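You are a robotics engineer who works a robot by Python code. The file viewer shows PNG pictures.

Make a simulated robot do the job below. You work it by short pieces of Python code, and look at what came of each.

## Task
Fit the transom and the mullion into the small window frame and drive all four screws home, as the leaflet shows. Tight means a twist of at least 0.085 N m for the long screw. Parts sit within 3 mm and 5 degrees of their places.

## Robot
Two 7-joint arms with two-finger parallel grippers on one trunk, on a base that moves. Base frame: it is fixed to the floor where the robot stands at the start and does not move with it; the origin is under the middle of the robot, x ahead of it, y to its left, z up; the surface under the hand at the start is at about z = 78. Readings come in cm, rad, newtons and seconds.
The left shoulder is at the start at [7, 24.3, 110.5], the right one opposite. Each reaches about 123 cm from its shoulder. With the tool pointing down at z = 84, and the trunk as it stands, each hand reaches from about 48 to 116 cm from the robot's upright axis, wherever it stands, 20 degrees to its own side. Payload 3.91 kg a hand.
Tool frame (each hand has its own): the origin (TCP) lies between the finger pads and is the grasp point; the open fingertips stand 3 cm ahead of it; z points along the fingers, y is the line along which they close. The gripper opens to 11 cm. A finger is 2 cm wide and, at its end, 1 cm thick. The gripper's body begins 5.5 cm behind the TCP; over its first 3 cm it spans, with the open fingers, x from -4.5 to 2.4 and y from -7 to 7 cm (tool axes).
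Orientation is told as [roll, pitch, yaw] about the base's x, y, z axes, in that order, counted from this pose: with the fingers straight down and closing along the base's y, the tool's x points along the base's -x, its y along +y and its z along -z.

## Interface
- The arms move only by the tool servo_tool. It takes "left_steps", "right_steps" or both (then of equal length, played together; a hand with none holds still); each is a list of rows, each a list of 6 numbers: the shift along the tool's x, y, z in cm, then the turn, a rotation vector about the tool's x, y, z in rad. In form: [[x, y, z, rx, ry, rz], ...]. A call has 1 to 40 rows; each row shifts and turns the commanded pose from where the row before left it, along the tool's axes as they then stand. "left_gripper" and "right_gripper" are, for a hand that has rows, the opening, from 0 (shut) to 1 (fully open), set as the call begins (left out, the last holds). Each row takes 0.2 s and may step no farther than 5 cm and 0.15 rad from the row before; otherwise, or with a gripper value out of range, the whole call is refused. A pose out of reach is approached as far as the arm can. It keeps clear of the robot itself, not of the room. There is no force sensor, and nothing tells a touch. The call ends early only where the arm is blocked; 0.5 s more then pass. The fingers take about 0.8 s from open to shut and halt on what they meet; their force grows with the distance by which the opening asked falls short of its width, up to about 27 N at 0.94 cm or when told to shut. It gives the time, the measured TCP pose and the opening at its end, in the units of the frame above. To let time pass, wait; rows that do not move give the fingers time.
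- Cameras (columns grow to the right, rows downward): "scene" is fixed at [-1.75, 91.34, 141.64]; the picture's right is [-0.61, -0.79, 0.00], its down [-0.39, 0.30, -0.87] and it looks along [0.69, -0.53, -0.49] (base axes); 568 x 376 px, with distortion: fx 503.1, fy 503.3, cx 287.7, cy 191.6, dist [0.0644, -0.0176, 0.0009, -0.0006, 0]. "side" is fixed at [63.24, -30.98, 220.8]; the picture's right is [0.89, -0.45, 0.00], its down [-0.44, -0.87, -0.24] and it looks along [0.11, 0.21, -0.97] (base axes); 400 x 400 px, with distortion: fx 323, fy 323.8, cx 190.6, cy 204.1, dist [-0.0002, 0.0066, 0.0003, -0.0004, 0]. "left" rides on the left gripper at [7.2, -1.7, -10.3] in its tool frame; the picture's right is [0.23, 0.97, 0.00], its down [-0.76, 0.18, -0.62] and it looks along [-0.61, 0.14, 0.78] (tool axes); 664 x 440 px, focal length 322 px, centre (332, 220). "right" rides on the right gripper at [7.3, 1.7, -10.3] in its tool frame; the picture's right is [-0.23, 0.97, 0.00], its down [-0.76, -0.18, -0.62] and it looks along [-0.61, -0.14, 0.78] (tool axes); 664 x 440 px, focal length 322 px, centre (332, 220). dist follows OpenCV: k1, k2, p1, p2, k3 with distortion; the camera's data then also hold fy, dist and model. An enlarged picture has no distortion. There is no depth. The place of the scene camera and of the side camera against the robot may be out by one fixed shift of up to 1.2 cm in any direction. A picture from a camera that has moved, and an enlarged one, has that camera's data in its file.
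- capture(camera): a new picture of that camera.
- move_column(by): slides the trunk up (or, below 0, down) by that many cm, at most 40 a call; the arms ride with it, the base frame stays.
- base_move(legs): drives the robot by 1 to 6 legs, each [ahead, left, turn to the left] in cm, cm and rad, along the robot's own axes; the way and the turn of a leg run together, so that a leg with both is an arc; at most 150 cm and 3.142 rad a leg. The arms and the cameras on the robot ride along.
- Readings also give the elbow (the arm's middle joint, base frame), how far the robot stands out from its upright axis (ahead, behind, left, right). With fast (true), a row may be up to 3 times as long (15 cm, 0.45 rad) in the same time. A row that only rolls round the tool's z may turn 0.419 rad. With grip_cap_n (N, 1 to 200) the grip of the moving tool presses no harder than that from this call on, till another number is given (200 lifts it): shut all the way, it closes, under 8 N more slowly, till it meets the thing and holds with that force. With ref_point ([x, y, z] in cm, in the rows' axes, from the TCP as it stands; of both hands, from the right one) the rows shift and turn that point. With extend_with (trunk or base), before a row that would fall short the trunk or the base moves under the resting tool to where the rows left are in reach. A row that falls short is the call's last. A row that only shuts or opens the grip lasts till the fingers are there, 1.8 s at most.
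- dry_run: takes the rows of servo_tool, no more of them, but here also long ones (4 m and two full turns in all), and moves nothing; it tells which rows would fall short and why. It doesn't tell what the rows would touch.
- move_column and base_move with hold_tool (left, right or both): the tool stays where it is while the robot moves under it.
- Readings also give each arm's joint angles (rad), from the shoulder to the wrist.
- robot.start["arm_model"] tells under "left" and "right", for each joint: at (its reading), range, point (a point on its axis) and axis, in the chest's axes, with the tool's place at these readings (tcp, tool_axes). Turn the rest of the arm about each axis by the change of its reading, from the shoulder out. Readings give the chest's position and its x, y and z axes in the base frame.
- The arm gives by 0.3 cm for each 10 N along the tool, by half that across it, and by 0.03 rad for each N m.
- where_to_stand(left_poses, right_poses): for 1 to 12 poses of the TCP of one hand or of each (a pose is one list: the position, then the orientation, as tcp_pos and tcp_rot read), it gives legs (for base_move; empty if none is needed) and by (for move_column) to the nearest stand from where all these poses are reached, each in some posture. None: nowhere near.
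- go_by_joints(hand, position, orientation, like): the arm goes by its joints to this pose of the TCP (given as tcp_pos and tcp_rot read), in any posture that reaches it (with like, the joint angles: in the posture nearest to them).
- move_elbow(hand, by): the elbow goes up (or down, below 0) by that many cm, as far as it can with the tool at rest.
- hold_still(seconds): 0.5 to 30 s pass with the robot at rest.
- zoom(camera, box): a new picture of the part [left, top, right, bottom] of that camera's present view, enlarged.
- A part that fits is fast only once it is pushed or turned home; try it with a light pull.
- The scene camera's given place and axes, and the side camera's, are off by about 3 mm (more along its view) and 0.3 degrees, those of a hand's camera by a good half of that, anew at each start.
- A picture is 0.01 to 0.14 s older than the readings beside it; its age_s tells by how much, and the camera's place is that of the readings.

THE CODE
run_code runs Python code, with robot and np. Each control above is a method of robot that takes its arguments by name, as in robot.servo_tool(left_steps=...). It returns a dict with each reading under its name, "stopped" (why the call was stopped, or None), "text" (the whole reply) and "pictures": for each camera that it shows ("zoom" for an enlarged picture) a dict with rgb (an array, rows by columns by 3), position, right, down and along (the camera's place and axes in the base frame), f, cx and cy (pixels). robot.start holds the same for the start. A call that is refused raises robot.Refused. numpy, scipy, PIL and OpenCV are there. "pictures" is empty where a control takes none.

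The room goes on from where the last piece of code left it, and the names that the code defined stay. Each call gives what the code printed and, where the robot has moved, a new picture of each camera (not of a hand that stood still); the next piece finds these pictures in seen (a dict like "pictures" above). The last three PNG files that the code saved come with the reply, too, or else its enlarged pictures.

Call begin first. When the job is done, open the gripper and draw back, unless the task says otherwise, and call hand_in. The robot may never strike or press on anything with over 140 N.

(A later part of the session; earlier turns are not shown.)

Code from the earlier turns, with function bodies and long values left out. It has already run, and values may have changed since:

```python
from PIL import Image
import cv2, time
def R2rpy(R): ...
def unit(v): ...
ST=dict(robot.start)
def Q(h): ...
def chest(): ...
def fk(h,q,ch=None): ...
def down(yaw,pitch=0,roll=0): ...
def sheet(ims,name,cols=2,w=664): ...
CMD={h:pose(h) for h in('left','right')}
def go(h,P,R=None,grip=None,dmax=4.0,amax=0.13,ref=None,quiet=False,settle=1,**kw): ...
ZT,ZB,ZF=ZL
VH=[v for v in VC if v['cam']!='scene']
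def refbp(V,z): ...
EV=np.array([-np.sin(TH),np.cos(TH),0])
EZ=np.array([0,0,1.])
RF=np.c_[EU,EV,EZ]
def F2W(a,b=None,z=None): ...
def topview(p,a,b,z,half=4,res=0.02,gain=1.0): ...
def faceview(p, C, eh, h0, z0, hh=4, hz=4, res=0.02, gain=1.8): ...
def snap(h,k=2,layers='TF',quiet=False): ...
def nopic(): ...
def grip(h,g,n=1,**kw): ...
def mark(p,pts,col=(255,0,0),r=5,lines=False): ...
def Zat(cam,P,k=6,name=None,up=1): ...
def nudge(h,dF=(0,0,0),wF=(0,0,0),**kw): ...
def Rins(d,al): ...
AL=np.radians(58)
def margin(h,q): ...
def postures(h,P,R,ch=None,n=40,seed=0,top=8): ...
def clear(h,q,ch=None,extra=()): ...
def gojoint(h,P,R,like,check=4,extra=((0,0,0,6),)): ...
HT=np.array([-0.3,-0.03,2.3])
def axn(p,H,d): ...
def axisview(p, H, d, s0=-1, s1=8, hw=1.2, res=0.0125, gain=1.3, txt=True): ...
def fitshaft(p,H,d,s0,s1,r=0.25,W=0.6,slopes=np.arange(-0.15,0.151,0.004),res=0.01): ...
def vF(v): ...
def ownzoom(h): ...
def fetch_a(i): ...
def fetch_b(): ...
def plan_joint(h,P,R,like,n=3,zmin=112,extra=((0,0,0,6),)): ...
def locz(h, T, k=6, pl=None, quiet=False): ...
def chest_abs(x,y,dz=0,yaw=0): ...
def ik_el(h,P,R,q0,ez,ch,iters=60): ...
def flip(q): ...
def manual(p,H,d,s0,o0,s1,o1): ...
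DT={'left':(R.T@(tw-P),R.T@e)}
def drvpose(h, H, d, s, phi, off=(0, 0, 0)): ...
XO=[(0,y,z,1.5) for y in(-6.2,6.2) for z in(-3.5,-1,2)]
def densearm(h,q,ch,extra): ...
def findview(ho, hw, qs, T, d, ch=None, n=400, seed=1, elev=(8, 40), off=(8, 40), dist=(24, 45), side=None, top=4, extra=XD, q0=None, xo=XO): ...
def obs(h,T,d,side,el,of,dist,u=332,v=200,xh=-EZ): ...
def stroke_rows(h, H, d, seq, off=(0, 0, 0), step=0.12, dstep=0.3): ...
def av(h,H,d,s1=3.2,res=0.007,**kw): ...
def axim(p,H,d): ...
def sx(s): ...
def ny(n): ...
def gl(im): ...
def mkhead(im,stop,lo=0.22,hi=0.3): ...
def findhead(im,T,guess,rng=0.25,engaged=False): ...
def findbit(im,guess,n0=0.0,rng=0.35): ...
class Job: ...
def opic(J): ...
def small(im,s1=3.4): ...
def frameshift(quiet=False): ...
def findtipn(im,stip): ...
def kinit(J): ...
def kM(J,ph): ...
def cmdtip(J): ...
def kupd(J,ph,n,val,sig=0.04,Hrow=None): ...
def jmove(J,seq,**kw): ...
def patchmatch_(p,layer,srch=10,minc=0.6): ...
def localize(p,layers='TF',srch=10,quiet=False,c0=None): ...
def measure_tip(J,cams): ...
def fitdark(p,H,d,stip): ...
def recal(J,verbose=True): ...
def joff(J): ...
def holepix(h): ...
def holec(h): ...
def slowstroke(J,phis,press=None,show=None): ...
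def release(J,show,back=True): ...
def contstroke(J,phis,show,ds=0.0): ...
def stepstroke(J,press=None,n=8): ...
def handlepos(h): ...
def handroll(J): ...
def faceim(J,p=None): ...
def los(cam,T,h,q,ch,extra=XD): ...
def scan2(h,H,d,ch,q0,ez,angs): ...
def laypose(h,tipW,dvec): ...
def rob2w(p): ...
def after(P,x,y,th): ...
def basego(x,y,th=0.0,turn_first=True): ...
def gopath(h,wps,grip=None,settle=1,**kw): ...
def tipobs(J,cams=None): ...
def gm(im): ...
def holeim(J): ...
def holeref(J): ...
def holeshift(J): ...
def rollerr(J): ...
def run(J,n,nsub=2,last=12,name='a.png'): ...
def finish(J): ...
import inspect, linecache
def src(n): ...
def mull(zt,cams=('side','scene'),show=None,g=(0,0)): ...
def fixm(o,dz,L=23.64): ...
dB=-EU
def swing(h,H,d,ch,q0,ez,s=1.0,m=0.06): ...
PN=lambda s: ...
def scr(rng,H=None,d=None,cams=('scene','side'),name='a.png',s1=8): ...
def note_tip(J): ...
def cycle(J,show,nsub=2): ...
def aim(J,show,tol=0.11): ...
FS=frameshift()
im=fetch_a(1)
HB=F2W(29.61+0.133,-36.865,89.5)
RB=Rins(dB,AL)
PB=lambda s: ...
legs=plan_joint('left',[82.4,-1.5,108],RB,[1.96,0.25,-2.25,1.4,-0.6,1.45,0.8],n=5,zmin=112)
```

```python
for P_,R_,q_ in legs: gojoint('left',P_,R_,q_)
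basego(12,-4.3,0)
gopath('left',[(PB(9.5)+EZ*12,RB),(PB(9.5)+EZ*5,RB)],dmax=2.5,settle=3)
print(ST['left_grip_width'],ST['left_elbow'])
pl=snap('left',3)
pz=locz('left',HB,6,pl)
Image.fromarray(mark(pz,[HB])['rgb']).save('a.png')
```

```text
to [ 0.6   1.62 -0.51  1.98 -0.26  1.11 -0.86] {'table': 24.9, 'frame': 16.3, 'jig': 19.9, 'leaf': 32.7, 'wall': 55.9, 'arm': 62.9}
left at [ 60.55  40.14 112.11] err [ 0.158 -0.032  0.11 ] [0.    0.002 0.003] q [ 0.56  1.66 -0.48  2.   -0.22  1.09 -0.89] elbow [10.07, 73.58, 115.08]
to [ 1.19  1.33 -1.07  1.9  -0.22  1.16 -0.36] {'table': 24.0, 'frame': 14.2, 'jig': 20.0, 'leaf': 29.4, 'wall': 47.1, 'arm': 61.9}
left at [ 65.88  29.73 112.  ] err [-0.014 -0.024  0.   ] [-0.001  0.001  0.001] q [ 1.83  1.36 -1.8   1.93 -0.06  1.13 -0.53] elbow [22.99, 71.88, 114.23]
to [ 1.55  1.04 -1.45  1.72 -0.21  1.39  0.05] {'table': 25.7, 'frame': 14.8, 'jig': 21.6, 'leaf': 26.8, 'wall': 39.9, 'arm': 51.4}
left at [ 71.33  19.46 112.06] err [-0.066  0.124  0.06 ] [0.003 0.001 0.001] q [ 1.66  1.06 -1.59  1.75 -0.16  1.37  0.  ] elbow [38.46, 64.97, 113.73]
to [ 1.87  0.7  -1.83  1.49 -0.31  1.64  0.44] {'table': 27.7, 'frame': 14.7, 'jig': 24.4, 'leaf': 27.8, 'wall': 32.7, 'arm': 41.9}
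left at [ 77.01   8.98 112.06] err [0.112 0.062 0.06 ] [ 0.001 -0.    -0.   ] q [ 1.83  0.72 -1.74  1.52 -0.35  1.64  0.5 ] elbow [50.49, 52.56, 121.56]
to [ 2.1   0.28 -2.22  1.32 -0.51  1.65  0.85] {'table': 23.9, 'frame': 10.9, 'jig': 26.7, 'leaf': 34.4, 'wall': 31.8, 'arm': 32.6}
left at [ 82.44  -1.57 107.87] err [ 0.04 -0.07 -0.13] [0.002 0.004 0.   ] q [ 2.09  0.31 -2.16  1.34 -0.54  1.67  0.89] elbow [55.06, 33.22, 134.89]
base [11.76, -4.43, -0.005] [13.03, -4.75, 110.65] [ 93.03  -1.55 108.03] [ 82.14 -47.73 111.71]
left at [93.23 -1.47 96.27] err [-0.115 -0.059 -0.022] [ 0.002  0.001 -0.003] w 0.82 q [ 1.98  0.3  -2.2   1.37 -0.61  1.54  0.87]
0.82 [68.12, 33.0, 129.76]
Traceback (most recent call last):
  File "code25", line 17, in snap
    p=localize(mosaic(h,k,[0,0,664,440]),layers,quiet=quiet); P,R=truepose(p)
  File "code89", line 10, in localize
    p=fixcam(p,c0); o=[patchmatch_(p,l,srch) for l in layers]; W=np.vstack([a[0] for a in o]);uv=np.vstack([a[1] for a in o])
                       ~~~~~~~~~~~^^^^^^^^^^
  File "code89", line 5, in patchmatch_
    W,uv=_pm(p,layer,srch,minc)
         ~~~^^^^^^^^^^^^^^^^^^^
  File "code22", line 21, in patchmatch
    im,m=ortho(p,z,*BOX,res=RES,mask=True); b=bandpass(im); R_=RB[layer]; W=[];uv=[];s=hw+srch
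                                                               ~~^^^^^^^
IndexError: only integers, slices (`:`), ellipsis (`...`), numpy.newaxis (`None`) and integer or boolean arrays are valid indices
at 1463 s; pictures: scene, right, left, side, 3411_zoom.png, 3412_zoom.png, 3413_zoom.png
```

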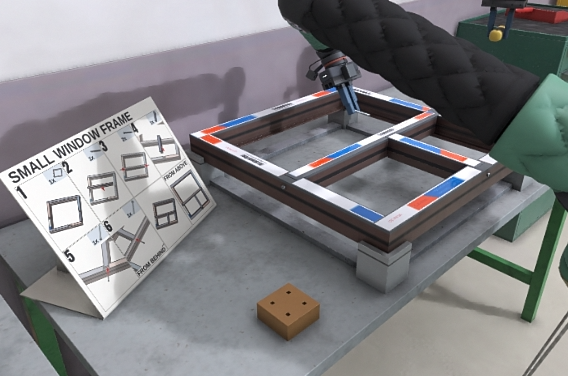

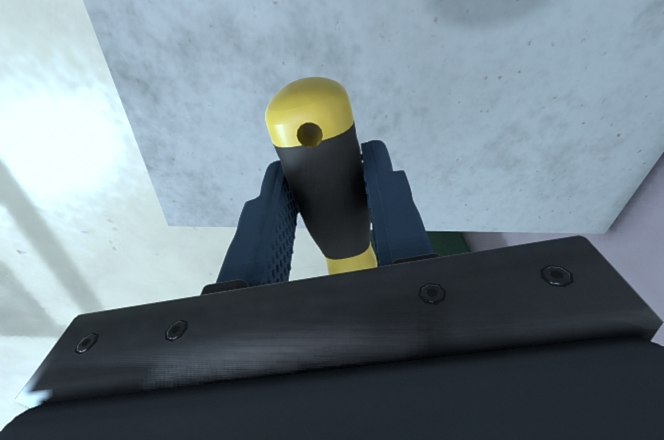

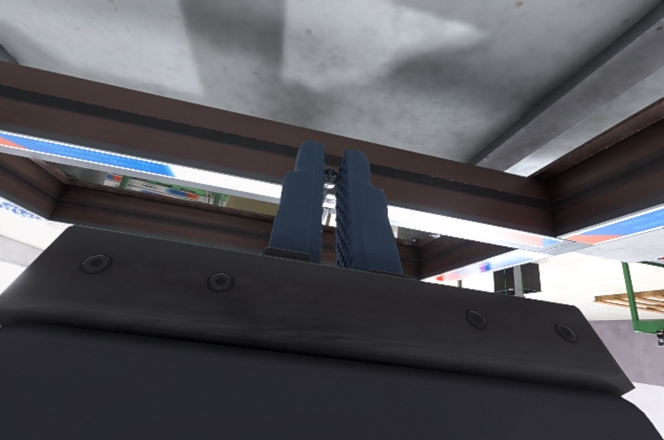

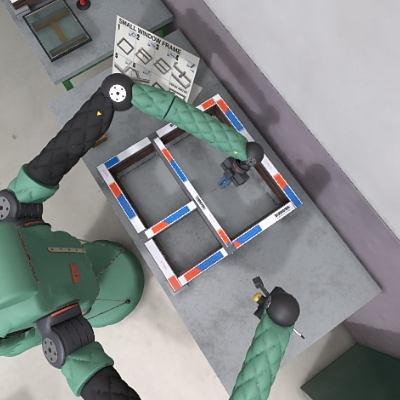

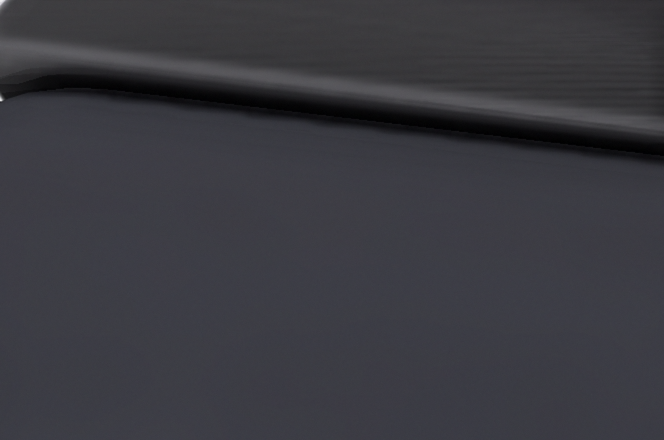

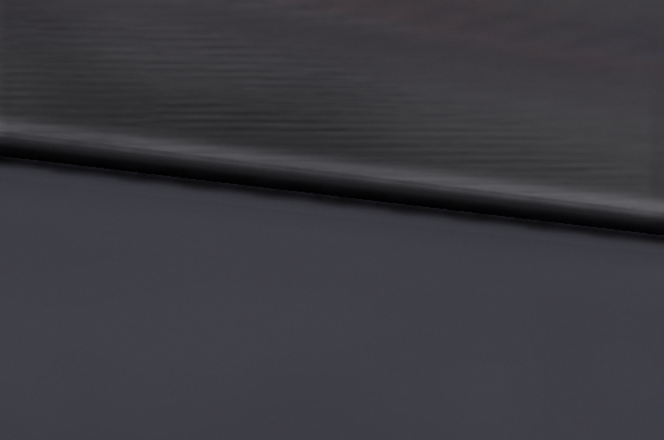

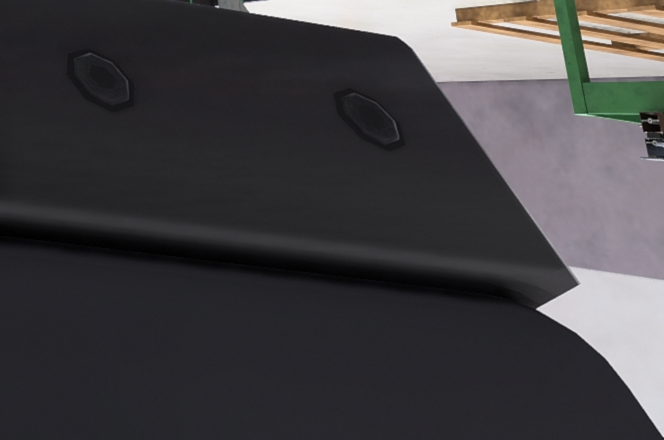

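```python
RIB=Rins(dB,AL); PB=lambda s: HB-dB*s-RIB@HT
import re
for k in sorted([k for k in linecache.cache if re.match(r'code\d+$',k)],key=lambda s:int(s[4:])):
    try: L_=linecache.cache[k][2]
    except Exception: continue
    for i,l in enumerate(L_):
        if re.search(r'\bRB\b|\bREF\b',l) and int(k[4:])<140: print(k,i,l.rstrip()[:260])
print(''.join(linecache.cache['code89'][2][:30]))
nopic()
```

```text
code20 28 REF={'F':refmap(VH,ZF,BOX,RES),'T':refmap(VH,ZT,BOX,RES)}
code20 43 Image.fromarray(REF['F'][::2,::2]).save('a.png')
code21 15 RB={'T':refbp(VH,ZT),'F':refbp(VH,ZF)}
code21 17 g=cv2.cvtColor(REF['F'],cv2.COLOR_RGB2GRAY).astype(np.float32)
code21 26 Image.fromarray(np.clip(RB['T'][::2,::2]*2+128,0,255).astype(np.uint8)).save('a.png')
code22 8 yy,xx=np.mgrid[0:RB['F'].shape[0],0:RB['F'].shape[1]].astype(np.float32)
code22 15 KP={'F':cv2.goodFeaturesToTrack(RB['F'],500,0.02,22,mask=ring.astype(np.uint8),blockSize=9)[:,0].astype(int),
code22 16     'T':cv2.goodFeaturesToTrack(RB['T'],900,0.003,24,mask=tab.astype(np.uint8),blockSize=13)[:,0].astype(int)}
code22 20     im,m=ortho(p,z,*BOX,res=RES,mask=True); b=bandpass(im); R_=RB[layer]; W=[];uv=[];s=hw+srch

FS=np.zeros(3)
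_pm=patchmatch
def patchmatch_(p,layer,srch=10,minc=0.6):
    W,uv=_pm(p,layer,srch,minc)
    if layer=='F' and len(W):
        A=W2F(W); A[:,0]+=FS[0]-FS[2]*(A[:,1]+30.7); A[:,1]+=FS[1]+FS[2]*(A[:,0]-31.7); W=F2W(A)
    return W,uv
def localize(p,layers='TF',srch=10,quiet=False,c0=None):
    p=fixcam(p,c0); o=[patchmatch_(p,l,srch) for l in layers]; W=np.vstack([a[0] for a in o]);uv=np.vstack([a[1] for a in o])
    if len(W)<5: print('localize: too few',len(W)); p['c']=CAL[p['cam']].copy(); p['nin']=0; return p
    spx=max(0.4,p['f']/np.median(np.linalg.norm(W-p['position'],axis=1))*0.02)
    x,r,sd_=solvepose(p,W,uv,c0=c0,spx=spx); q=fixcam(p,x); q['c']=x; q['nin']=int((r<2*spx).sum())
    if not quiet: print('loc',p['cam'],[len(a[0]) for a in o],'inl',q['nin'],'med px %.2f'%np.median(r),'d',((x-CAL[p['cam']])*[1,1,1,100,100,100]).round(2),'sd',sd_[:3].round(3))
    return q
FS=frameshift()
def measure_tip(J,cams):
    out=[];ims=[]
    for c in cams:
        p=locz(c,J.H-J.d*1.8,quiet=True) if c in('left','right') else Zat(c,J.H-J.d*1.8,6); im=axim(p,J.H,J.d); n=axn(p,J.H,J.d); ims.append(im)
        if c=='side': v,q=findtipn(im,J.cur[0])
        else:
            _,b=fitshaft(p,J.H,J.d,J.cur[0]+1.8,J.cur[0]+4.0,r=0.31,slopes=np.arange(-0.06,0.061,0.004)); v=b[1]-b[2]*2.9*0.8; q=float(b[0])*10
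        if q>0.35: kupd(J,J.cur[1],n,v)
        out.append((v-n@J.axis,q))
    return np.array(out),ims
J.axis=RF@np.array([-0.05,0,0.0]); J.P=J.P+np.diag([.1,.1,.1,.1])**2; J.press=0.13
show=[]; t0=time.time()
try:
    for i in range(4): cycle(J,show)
at 1463 s; pictures: n.png
```

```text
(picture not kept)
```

```python
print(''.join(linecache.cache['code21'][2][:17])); print(len(VH),type(VH))
RB={'T':refbp(VH,ZT),'F':refbp(VH,ZF)}
print('was',FS); FS2=frameshift()
pl=snap('left',3)
pz=locz('left',HB,6,pl)
im=mark(pz,[HB])['rgb']; Image.fromarray((255*(im/255.)**(1/1.8)).astype(np.uint8)).save('a.png')
```

```text
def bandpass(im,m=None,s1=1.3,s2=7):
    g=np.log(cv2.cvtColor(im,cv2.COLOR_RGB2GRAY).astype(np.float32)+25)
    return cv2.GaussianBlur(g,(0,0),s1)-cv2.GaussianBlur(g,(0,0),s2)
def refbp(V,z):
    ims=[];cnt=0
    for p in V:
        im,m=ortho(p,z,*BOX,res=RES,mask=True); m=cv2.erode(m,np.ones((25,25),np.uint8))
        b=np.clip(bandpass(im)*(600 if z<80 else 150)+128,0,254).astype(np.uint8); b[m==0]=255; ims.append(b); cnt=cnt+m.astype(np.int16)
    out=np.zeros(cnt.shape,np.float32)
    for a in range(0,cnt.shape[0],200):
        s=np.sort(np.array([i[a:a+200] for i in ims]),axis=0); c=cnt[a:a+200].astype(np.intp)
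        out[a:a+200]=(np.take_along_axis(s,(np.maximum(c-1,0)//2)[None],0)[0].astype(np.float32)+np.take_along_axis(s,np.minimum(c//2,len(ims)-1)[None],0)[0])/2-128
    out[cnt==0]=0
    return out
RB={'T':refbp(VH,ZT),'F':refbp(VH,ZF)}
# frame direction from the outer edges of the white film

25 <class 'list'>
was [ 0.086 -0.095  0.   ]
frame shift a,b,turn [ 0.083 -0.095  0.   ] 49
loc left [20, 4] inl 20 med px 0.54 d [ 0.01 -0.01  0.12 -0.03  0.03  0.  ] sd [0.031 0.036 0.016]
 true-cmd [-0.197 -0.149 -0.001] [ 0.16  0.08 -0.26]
at 1463 s; pictures: a.png
```

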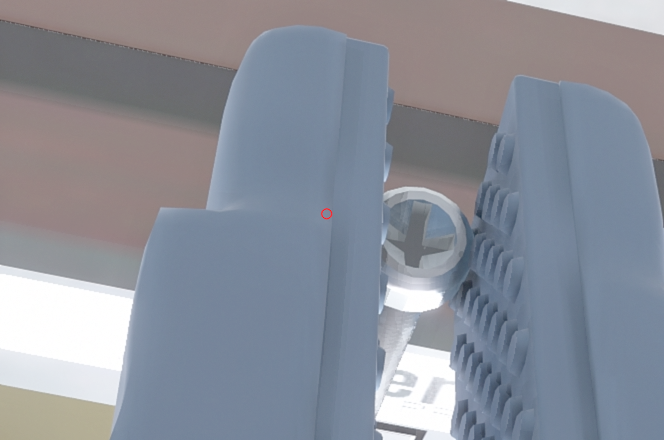

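```python
ims=[];views=[]
for db,dz in((5,-3),(-10,0)):
    nudge('left',(0,db,dz),dmax=2,settle=3)
    pl=snap('left',3); pz=locz('left',HB,6,pl); views.append(pz)
    ims.append(faceview(pz,HB,-EV,0,89.5,hh=2,hz=2,res=0.008,gain=2.0))
sheet(ims,'a.png',cols=2,w=500)
ps=Zat('side',F2W(28,-36.8,ZF)); Image.fromarray(topview(ps,28,-36.8,ZF,gain=1.4)).save('b.png')
```

```text
left at [92.57  3.49 93.25] err [-0.178 -0.063 -0.042] [ 0.002  0.001 -0.003] w 0.82 q [ 1.93  0.39 -2.17  1.42 -0.7   1.54  0.86]
loc left [31, 4] inl 28 med px 0.53 d [0.09 0.02 0.17 0.13 0.01 0.11] sd [0.019 0.023 0.008]
 true-cmd [-0.149 -0.158 -0.097] [ 0.12  0.23 -0.16]
left at [93.89 -6.43 93.19] err [-0.052 -0.055 -0.102] [ 0.002  0.001 -0.003] w 0.82 q [ 1.89  0.25 -2.13  1.3  -0.66  1.54  0.92]
loc left [23, 4] inl 22 med px 0.48 d [-0.01  0.03  0.18 -0.1  -0.06  0.06] sd [0.028 0.026 0.013]
 true-cmd [-0.087 -0.178 -0.088] [ 0.06  0.31 -0.28]
at 1467 s; pictures: scene, left, side, a.png, b.png
```

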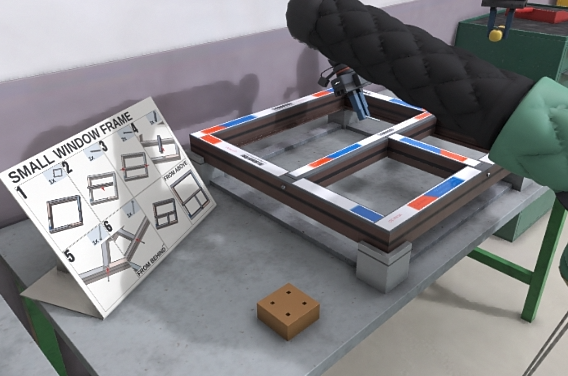

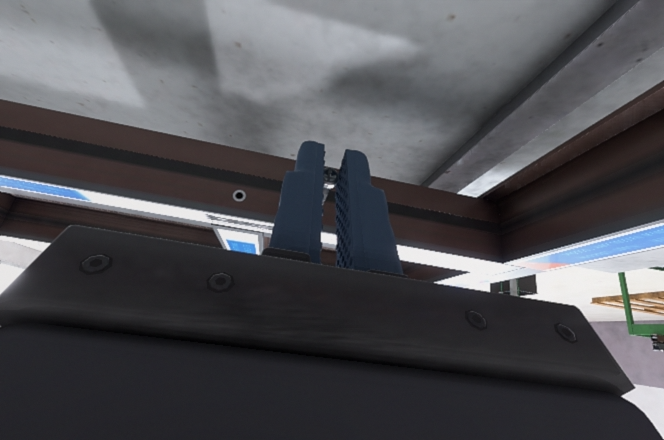

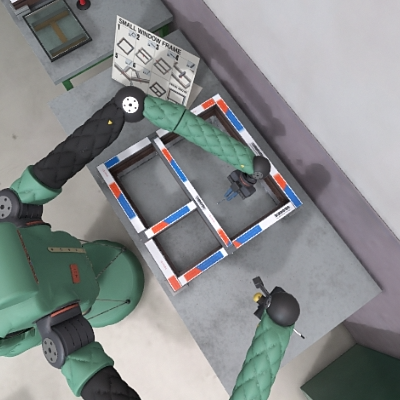

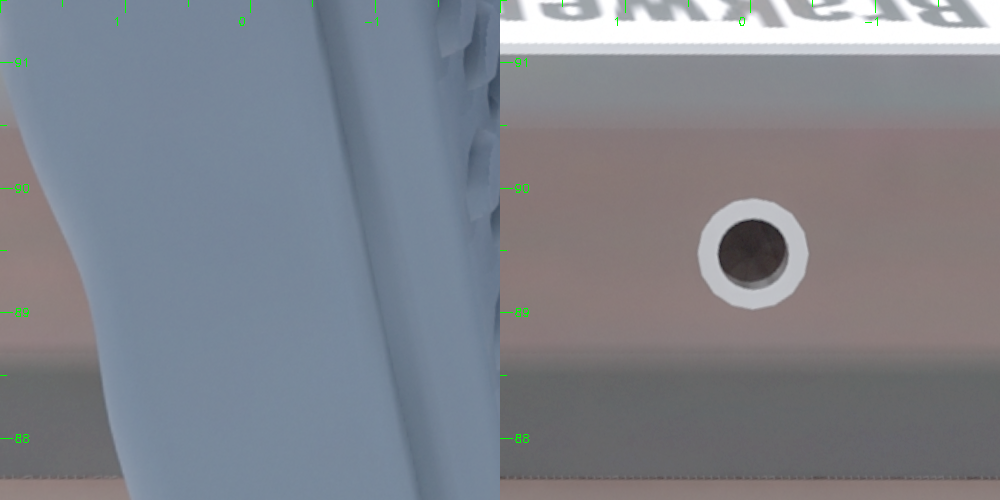

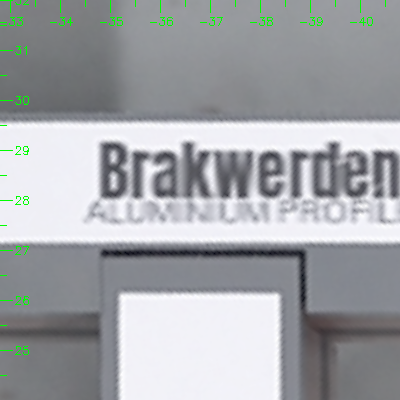

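```python
HB=HB+EV*0.02
gopath('left',[(PB(9.0)+EZ*1+RF@np.array([0.1,0.17,0.08]),RIB),(PB(8.5)+RF@np.array([0.1,0.17,0.08]),RIB)],dmax=2,settle=3)
X,e=scr((3.7,7.2),H=HB,d=dB,s1=10)
```

```text
left at [92.2  -1.29 91.31] err [-0.229  0.04  -0.062] [ 0.002  0.001 -0.003] w 0.82 q [ 1.9   0.33 -2.16  1.4  -0.69  1.51  0.9 ]
 fits [[0.11, 0.05, -0.006], [0.043, 0.145, 0.006]]
at mouth [-0.     0.088  0.137] dir [-1.    -0.007  0.003]
at 1470 s; pictures: scene, left, side, a.png
```

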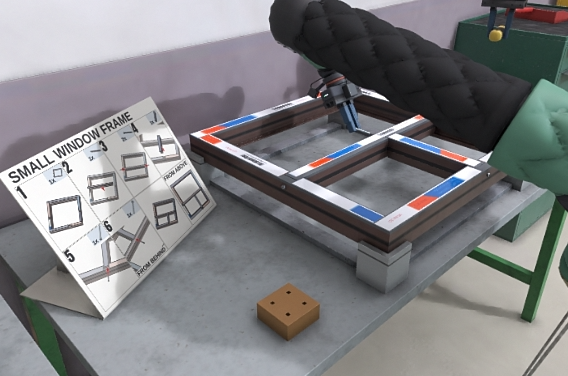

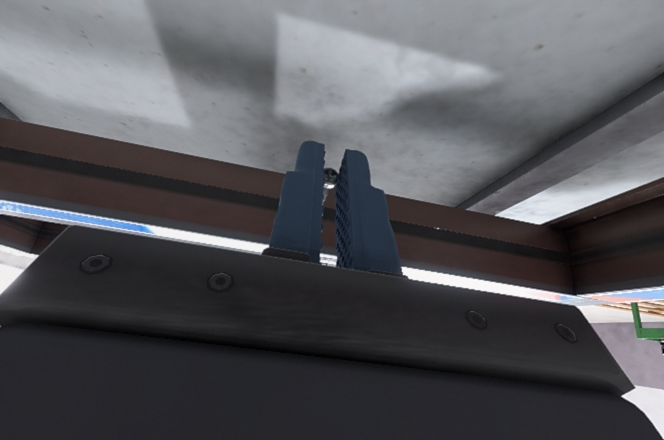

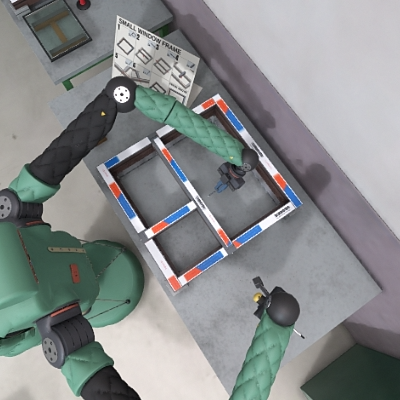

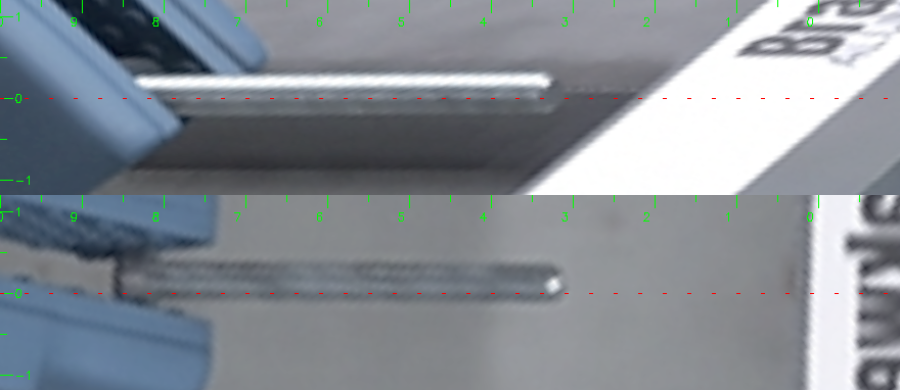

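```python
e0=e.copy()
go('left',CMD['left'][0]-(X-HB)+dB*2.55,dmax=0.7,settle=3)
def scrB(rs,rd,name='a.png'):
    L=[Zat(c,HB-dB*3) for c in('scene','side')]; sl=[-0.006,0.006]; N=[];v=[]
    for p_,g,s_ in zip(L,(rs,rd),sl):
        _,b=fitshaft(p_,HB,dB,*g,slopes=np.arange(s_-0.012,s_+0.0121,0.004)); N.append(axn(p_,HB,dB)); v.append(b[1]); print(np.round(b,3),end=' ')
    o=np.linalg.solve(np.array(N+[dB]),v+[0]); print('offset',vF(o).round(3))
    if name: sheet([axisview(q,HB,dB,s0=-1,s1=8) for q in L],name,cols=1,w=900)
    return o
o=scrB((2.7,4.6),(0.9,4.5))
```

```text
left at [89.83 -1.63 91.26] err [-0.077  0.092  0.026] [ 0.002  0.001 -0.003] w 0.82 q [ 1.92  0.35 -2.16  1.47 -0.69  1.47  0.94]
[ 0.095 -0.07  -0.01 ] [0.064 0.08  0.01 ] offset [ 0.     0.088 -0.034]
at 1471 s; pictures: scene, left, side, a.png
```

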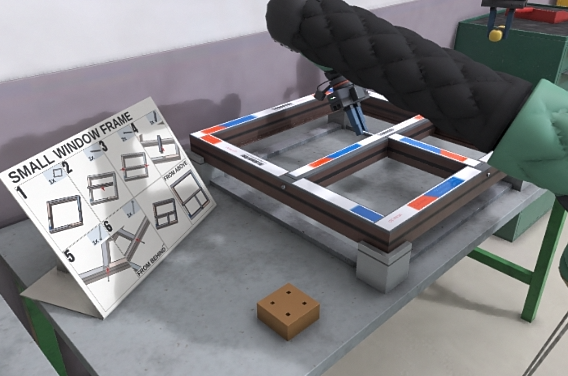

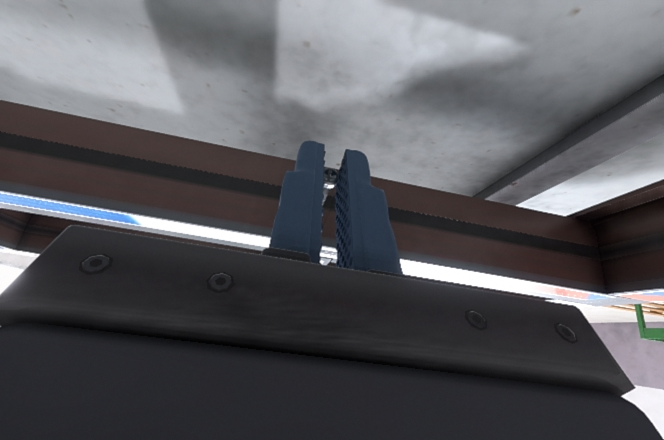

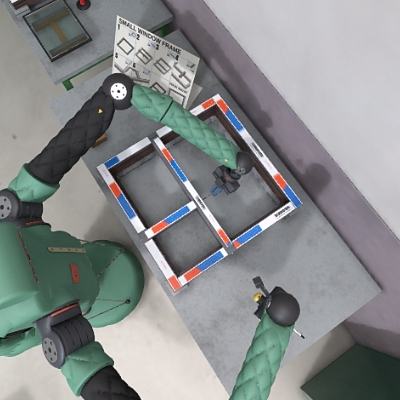

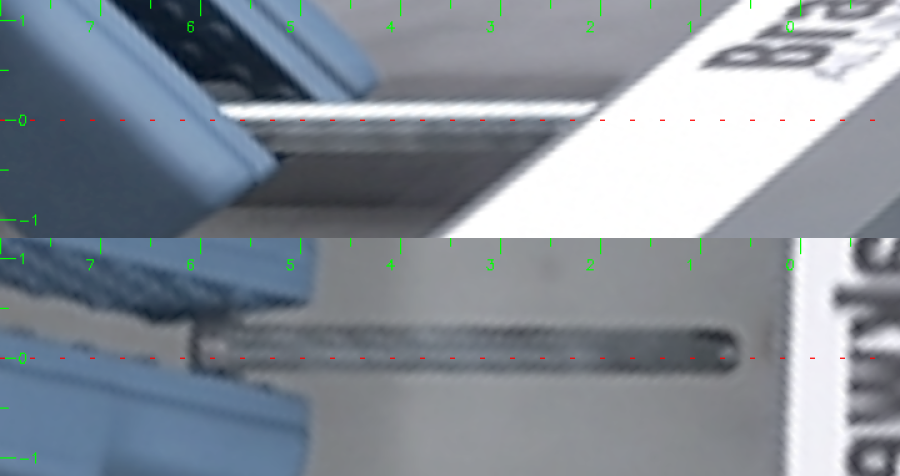

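```python
nudge('left',(-0.3,-0.075,0.02),dmax=0.3,settle=3)
o=scrB((2.7,4.3),(0.6,4.2),name=None)
go('left',CMD['left'][0]-(o-RF@np.array([0,0.015,-0.01]))*0.6+dB*1.5,dmax=0.15,settle=3)
L=[Zat(c,HB-dB*3) for c in('scene','side')]
sheet([axisview(q,HB,dB,s0=-1,s1=8) for q in L],'a.png',cols=1,w=900); Image.fromarray(ownzoom('left')).save('b.png')
```

```text
left at [89.6  -1.9  91.24] err [-0.019 -0.068 -0.014] [ 0.002  0.001 -0.003] w 0.82 q [ 1.92  0.35 -2.16  1.48 -0.69  1.47  0.94]
[ 0.079 -0.01  -0.002] [ 0.065 -0.035  0.01 ] offset [ 0.    -0.03  -0.027]
left at [87.92 -1.88 91.14] err [-0.206  0.104 -0.124] [ 0.002  0.001 -0.003] w 0.82 q [ 1.93  0.36 -2.16  1.52 -0.7   1.45  0.96]
at 1475 s; pictures: scene, left, side, a.png, b.png
```

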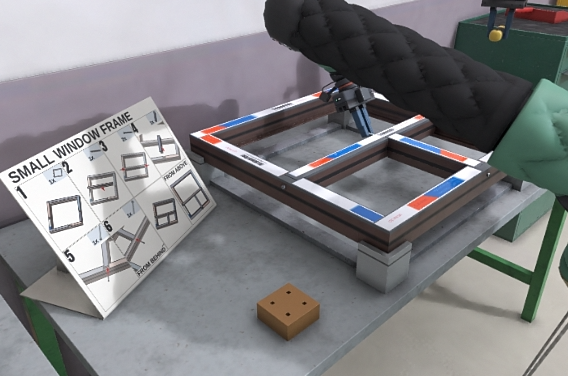

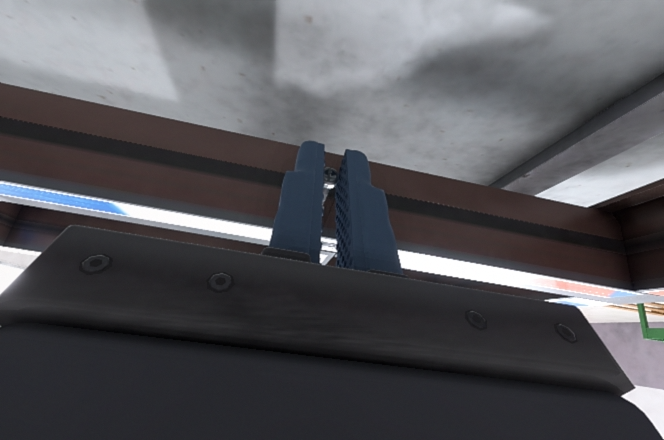

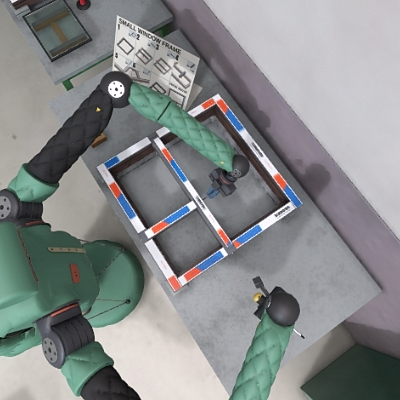

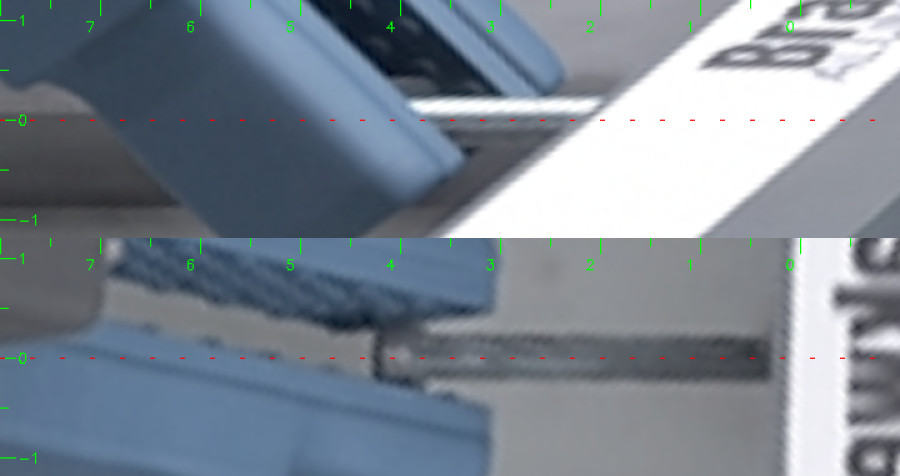

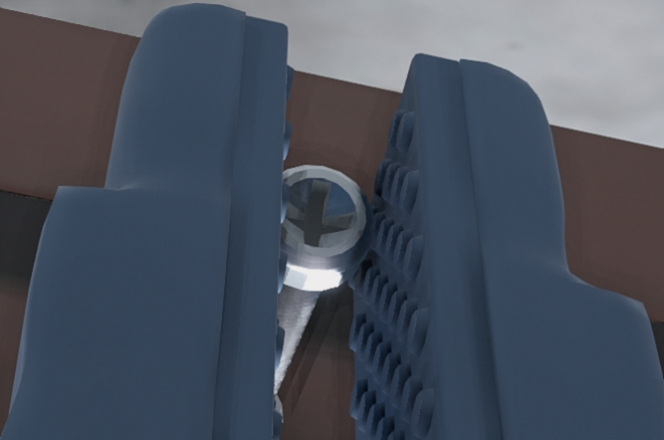

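```python
go('left',CMD['left'][0]+dB*2.4,dmax=0.2,settle=3)
L1=[Zat('side',HB-dB*3)]; z1=ownzoom('left')
go('left',CMD['left'][0]+dB*0.42,dmax=0.1,settle=3)
L2=[Zat('side',HB-dB*3)]; z2=ownzoom('left')
sheet([axisview(q,HB,dB,s0=-1,s1=5) for q in L1+L2]+[z1,z2],'a.png',cols=2,w=560)
```

```text
left at [85.54 -2.25 91.18] err [-0.203  0.021 -0.084] [ 0.002  0.001 -0.003] w 0.82 q [ 1.95  0.38 -2.17  1.59 -0.69  1.41  0.99]
left at [85.15 -2.29 91.23] err [-0.176  0.031 -0.034] [ 0.002  0.001 -0.003] w 0.82 q [ 1.95  0.38 -2.17  1.6  -0.69  1.41  1.  ]
at 1480 s; pictures: scene, left, side, a.png
```

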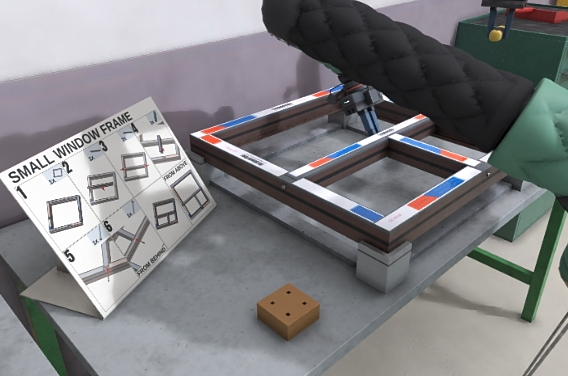

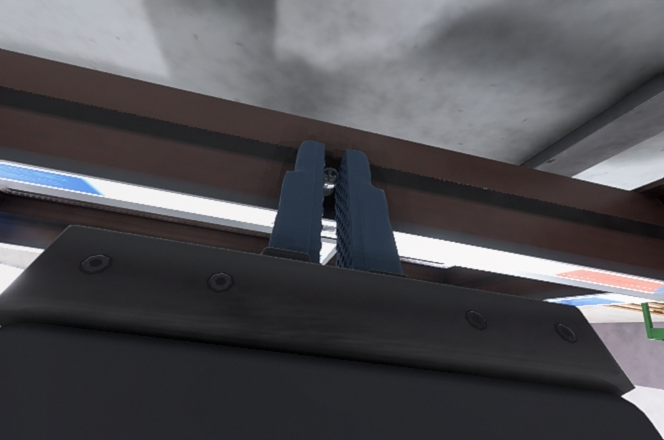

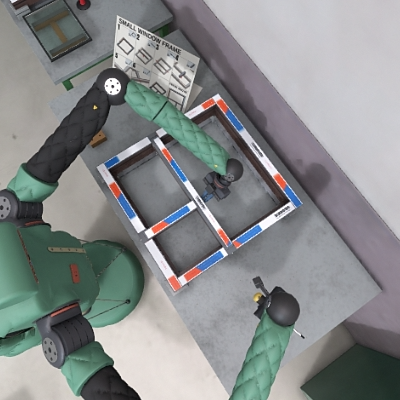

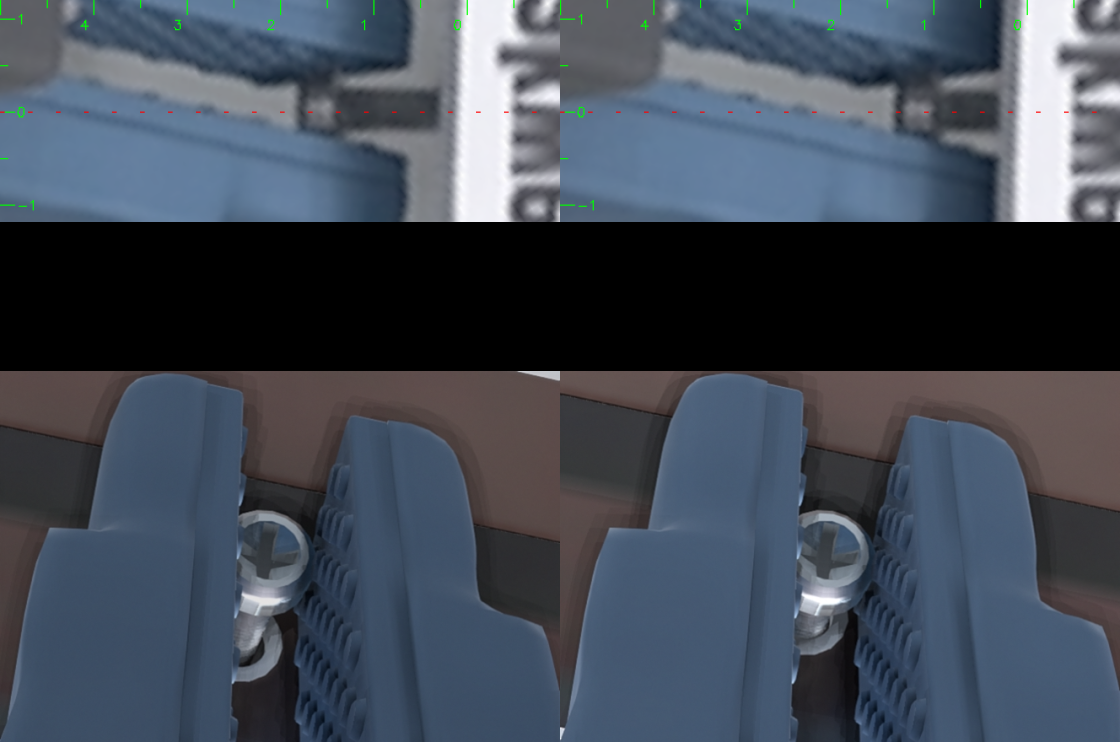

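```python
grip('left',0.12); grip('left',0.22)
go('left',CMD['left'][0]-dB*3+EZ*0.5,dmax=0.5)
go('left',CMD['left'][0]-dB*2+EZ*7,dmax=2,settle=2)
sheet([axisview(Zat('side',HB-dB*1.5),HB,dB,s0=-1,s1=4),Zat('left',HB-dB*1.4)['rgb']],'a.png',cols=2,w=600)
FS=frameshift()
ch=chest()
ps=postures('right',*drvpose('right',HB,dB,1.2,0),n=50)
```

```text
left grip 1.29
left grip 2.41
left at [88.11 -2.02 91.66] err [-0.195 -0.057 -0.104] [0.002 0.005 0.   ] w 2.41 q [ 1.93  0.36 -2.16  1.52 -0.69  1.46  0.96]
left at [90.14 -1.72 98.58] err [-0.15   0.004 -0.184] [0.002 0.005 0.   ] w 2.41 q [ 1.98  0.36 -2.12  1.45 -0.65  1.56  0.95]
frame shift a,b,turn [ 0.085 -0.095  0.   ] 51
[ 1.54  0.3  -1.53  1.36 -1.61  1.6   0.93] margin 0.41 elbow [ 72. -42. 109.]
[ 1.96  0.18 -2.21  1.36 -1.03  1.15  0.82] margin 0.35 elbow [ 70. -36. 129.]
[ 1.3   0.25 -1.15  1.36 -1.91  1.85  0.88] margin 0.16 elbow [ 71. -39.  98.]
[ 1.21  0.2  -1.    1.36  1.09 -1.95 -2.3 ] margin 0.06 elbow [ 70. -37.  94.]
[ 2.13 -0.01 -2.57  1.36 -0.6   0.95  0.6 ] margin 0.00 elbow [ 67. -27. 137.]
at 1485 s; pictures: scene, left, side, a.png
```

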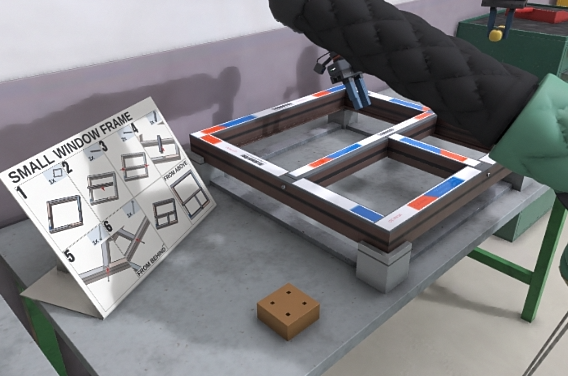

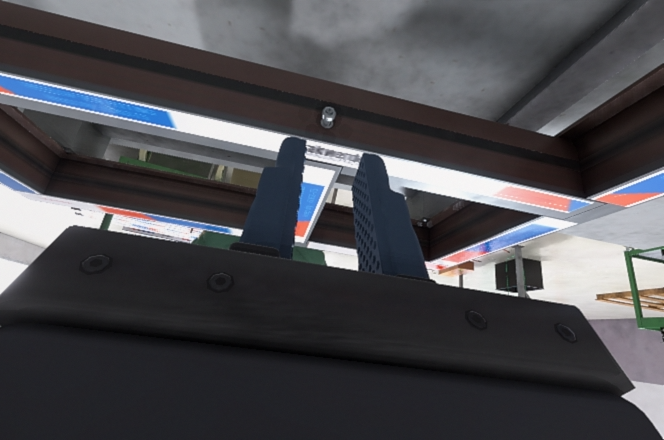

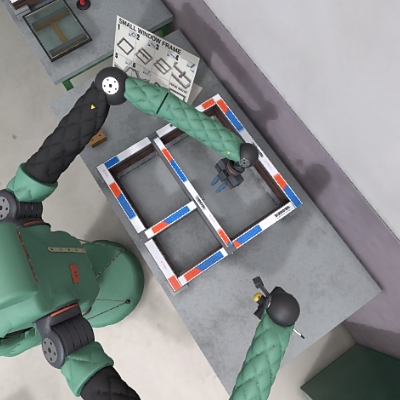

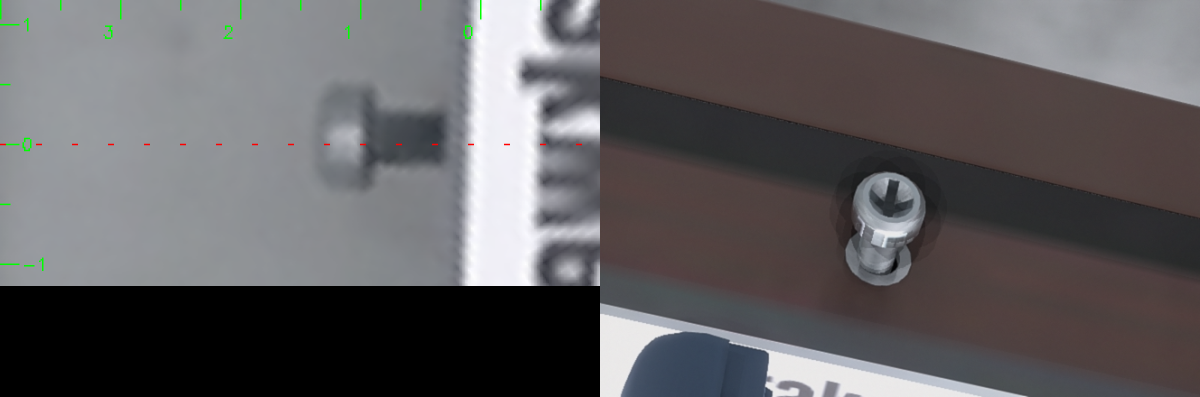

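```python
q0=np.array([1.9,0.18,-2.1,1.36,-1.1,1.2,0.82])
for ez in(115,125):
    print('elbow',ez,swing('right',HB,dB,ch,q0,ez)); scan2('right',HB,dB,ch,q0,ez,[-1.0,-0.85,0,0.7,0.85])
qsB=[ik_el('right',*drvpose('right',HB,dB,1.0,a),q0,ez,ch) for a,ez in[(-0.9,112),(-0.9,125),(-0.4,120),(0,122),(0.4,125),(0.8,118),(0.8,132)]]
qsB=[q for q in qsB if q is not None]; print(len(qsB))
t0=time.time()
out=findview('left','right',qsB,HB-dB*1.5,dB,ch=ch,n=500,side=EV,elev=(10,40),off=(10,35),dist=(28,55),top=6,q0=np.array([2.0,0.6,-2.1,1.6,-1.0,1.4,-0.5]))
print(time.time()-t0)
nopic()
```

```text
elbow 115 [np.float64(-1.45), np.float64(0.65)]
  -1.00 [ 1.69  0.49 -1.96  1.41 -0.35  0.79  0.14] m 0.61 [ 68. -52. 115.] env 3.2 scene 9.8 side 9.1
  -0.85 [ 1.68  0.48 -1.9   1.41 -0.61  0.84  0.36] m 0.67 [ 68. -52. 115.] env 4.5 scene 9.8 side 9.1
   0.00 [ 1.66  0.3  -1.73  1.36 -1.45  1.47  0.93] m 0.54 [ 72. -42. 115.] env 9.6 scene 9.8 side 6.6
   0.70 [ 1.67  0.07 -1.84  1.21 -1.77  1.95  0.96] m 0.06 [ 73. -30. 115.] env 8.0 scene 9.8 side -1.0
   0.85 [ 1.67  0.02 -1.9   1.18 -1.82  2.03  0.94] m -0.02 [ 73. -27. 115.] env 7.0 scene 9.8 side -2.5
elbow 125 [np.float64(-1.25), np.float64(1.1)]
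  -1.00 [ 1.9   0.36 -2.34  1.41  0.19  0.77 -0.21] m 0.22 [ 69. -46. 125.] env 3.2 scene 9.8 side 9.1
  -0.85 [ 1.9   0.37 -2.27  1.41 -0.12  0.75  0.04] m 0.29 [ 69. -47. 125.] env 4.5 scene 9.8 side 9.1
   0.00 [ 1.88  0.23 -2.07  1.36 -1.17  1.24  0.87] m 0.50 [ 71. -38. 125.] env 9.6 scene 9.8 side 5.5
   0.70 [ 1.88 -0.03 -2.21  1.21 -1.42  1.7   0.97] m 0.31 [ 71. -25. 125.] env 8.0 scene 9.8 side -3.6
   0.85 [ 1.89 -0.1  -2.29  1.18 -1.43  1.76  0.96] m 0.24 [ 71. -21. 125.] env 7.0 scene 9.8 side -5.6
7
[ 87.  29. 101.] [ 2.11  1.2  -2.13  1.98 -1.25  0.76 -0.1 ] {'arm': 10.7, 'env': 6.5, 'los': 5.6, 'dist': 42.0, 'el': 35.6, 'off': 11.8, 'u': 590.0, 'v': 55.0}
[ 84.  33. 104.] [ 2.26  1.08 -2.27  1.79 -0.87  1.32  0.38] {'arm': 13.2, 'env': 7.9, 'los': 5.9, 'dist': 47.3, 'el': 30.5, 'off': 15.9, 'u': 590.0, 'v': 55.0}
[ 89.  31. 106.] [ 1.77  1.15 -1.8   1.62 -0.32  1.22 -0.89] {'arm': 9.7, 'env': 9.3, 'los': 4.4, 'dist': 48.5, 'el': 32.6, 'off': 19.0, 'u': 330.0, 'v': 55.0}
[ 84.  32. 106.] [ 2.16  1.24 -2.22  1.82 -0.34  1.01  0.76] {'arm': 11.5, 'env': 7.8, 'los': 8.8, 'dist': 49.1, 'el': 20.1, 'off': 11.1, 'u': 330.0, 'v': 55.0}
[ 88.  33. 106.] [ 1.67  1.08 -1.71  1.47 -0.24  1.6  -1.59] {'arm': 9.2, 'env': 6.6, 'los': 5.3, 'dist': 50.1, 'el': 32.3, 'off': 16.3, 'u': 240.0, 'v': 55.0}
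[ 90.  27. 115.] [ 2.3   1.06 -2.27  1.72 -0.35  0.94  1.07] {'arm': 10.3, 'env': 17.7, 'los': 5.4, 'dist': 50.4, 'el': 33.1, 'off': 15.3, 'u': 240.0, 'v': 55.0}
5.418766260147095
at 1485 s; pictures: n.png
```

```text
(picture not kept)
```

```python
out=[]
for sd in(2,3,4):
    out+=findview('left','right',qsB,HB-dB*1.5,dB,ch=ch,n=700,seed=sd,side=EV,elev=(18,36),off=(12,26),dist=(36,52),top=0,q0=np.array([2.1,1.0,-2.1,1.8,-0.8,1.2,0.2]))
good=[o for o in out if o[4]['env']>9 and o[4]['arm']>9.5 and margin('left',o[3])>0.25]
good.sort(key=lambda o:o[4]['dist'])
for o in good[:12]: print(o[1].round(0),o[3].round(2),R2rpy(o[2]).round(2),{k:round(float(v),1) for k,v in o[4].items()},'side los %.0f'%los('side',HB-dB*2,'left',o[3],ch,extra=XO))
nopic()
```

```text
[ 82.  31. 105.] [ 2.26  1.   -2.28  1.77 -0.76  1.48  0.78] [ 0.29 -0.4  -2.97] {'arm': 11.4, 'env': 9.5, 'los': 6.4, 'dist': 45.7, 'el': 29.6, 'off': 14.8, 'u': 590.0, 'v': 90.0} side los 28
[ 84.  31. 107.] [ 2.21  0.88 -2.3   1.6  -0.58  1.68  0.84] [ 0.19 -0.65 -2.86] {'arm': 9.6, 'env': 12.0, 'los': 5.0, 'dist': 46.4, 'el': 28.7, 'off': 19.2, 'u': 590.0, 'v': 90.0} side los 29
[ 85.  32. 106.] [ 2.24  1.01 -2.24  1.75 -0.89  1.4   0.53] [ 0.32 -0.15  3.1 ] {'arm': 11.2, 'env': 9.5, 'los': 4.9, 'dist': 47.2, 'el': 32.5, 'off': 17.6, 'u': 590.0, 'v': 90.0} side los 30
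[ 86.  27. 113.] [ 2.01  1.2  -1.94  1.8  -0.31  0.97  0.25] [ 1.19  0.02 -3.07] {'arm': 10.6, 'env': 14.7, 'los': 5.1, 'dist': 48.4, 'el': 34.2, 'off': 15.6, 'u': 240.0, 'v': 55.0} side los 29
[ 86.  33. 107.] [ 2.21  0.92 -2.27  1.59 -0.69  1.63  0.67] [ 0.27 -0.49 -3.02] {'arm': 10.9, 'env': 11.7, 'los': 4.5, 'dist': 48.7, 'el': 29.5, 'off': 20.2, 'u': 590.0, 'v': 90.0} side los 31
[ 89.  33. 104.] [ 1.78  1.23 -1.8   1.72 -0.49  0.97 -1.07] [0.38 1.05 2.18] {'arm': 12.1, 'env': 9.1, 'los': 6.0, 'dist': 49.0, 'el': 31.7, 'off': 14.6, 'u': 420.0, 'v': 55.0} side los 32
[ 84.  34. 106.] [ 2.26  1.04 -2.25  1.74 -0.84  1.46  0.6 ] [ 0.33 -0.24 -3.1 ] {'arm': 13.0, 'env': 10.7, 'los': 5.8, 'dist': 49.0, 'el': 30.5, 'off': 16.1, 'u': 590.0, 'v': 90.0} side los 31
[ 85.  32. 107.] [ 1.7   1.16 -1.74  1.61 -0.18  1.41 -1.19] [1.02 1.11 2.35] {'arm': 9.9, 'env': 10.6, 'los': 5.6, 'dist': 49.1, 'el': 32.3, 'off': 15.2, 'u': 240.0, 'v': 55.0} side los 33
[ 83.  33. 106.] [ 2.22  1.04 -2.28  1.68 -0.55  1.49  0.92] [ 0.4  -0.62 -2.77] {'arm': 11.6, 'env': 10.3, 'los': 7.6, 'dist': 49.2, 'el': 24.4, 'off': 14.3, 'u': 510.0, 'v': 90.0} side los 31
[ 90.  32. 106.] [ 1.8   1.21 -1.78  1.71 -0.53  1.   -1.11] [0.18 1.05 1.94] {'arm': 10.9, 'env': 12.1, 'los': 5.0, 'dist': 49.4, 'el': 35.4, 'off': 14.4, 'u': 420.0, 'v': 55.0} side los 32
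[ 86.  28. 113.] [ 2.1   1.26 -2.02  1.89 -0.44  0.78  0.59] [ 1.15 -0.13 -2.79] {'arm': 11.1, 'env': 13.7, 'los': 6.9, 'dist': 49.5, 'el': 30.8, 'off': 12.1, 'u': 240.0, 'v': 90.0} side los 31
[ 82.  35. 104.] [ 2.3   1.08 -2.31  1.81 -0.9   1.42  0.8 ] [ 0.26 -0.26 -2.9 ] {'arm': 14.4, 'env': 9.6, 'los': 7.7, 'dist': 49.5, 'el': 26.7, 'off': 12.8, 'u': 590.0, 'v': 150.0} side los 32
at 1485 s; pictures: n.png
```

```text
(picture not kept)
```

```python
vo=good[4]; print(vo[1],vo[3])
Pl,Rl=CMD['left']
gopath('left',[(Pl+EZ*12,Rl),(vo[1]+EZ*4,vo[2]),(vo[1],vo[2])],grip=1.0,dmax=3,settle=2)
print(ST['left_elbow'],clear('left',Q('left'),extra=XO))
t_=DT['right'][0]; DT['right']=(t_,unit(t_-np.array([0,0,1.9])))
Pb,Rb=drvpose('right',HB,dB,4.5,0); print(Pb,R2rpy(Rb))
gopath('right',[(np.array([92,-28,112.]),down(-2.1)),(Pb+EZ*17,Rb)],dmax=3,settle=2); print(ST['right_elbow'])
print(clear('right',Q('right')))
nopic()
```

```text
[ 85.788  33.385 106.962] [ 2.21   0.923 -2.272  1.592 -0.693  1.634  0.667]
left at [ 85.45  33.35 106.9 ] err [-0.338 -0.035 -0.062] [-0.     0.    -0.006] w 11.0 q [ 2.17  0.96 -2.18  1.62 -0.73  1.66  0.72]
[48.06, 62.42, 128.05] {'table': np.float64(24.79668569280271), 'frame': np.float64(12.31050244115726), 'jig': np.float64(25.162559036469613), 'leaf': np.float64(14.470677297567038), 'wall': np.float64(26.2738997713205), 'arm': np.float64(61.47073119149387)}
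[102.972  -0.203  91.4  ] [-0.     0.006 -3.024]
right at [103.05  -0.1  108.36] err [ 0.078  0.103 -0.04 ] [-0.004  0.001 -0.001] w 3.17 q [ 2.09  0.18 -2.11  1.23 -0.95  1.37  0.73]
[66.5, -35.44, 135.75]
{'table': np.float64(36.56276556668948), 'frame': np.float64(25.12199334243328), 'jig': np.float64(30.100289352225438), 'leaf': np.float64(43.68720348048549), 'wall': np.float64(16.921099466418426), 'arm': np.float64(23.906689042854058)}
at 1497 s; pictures: scene, right, left, side, n.png
```

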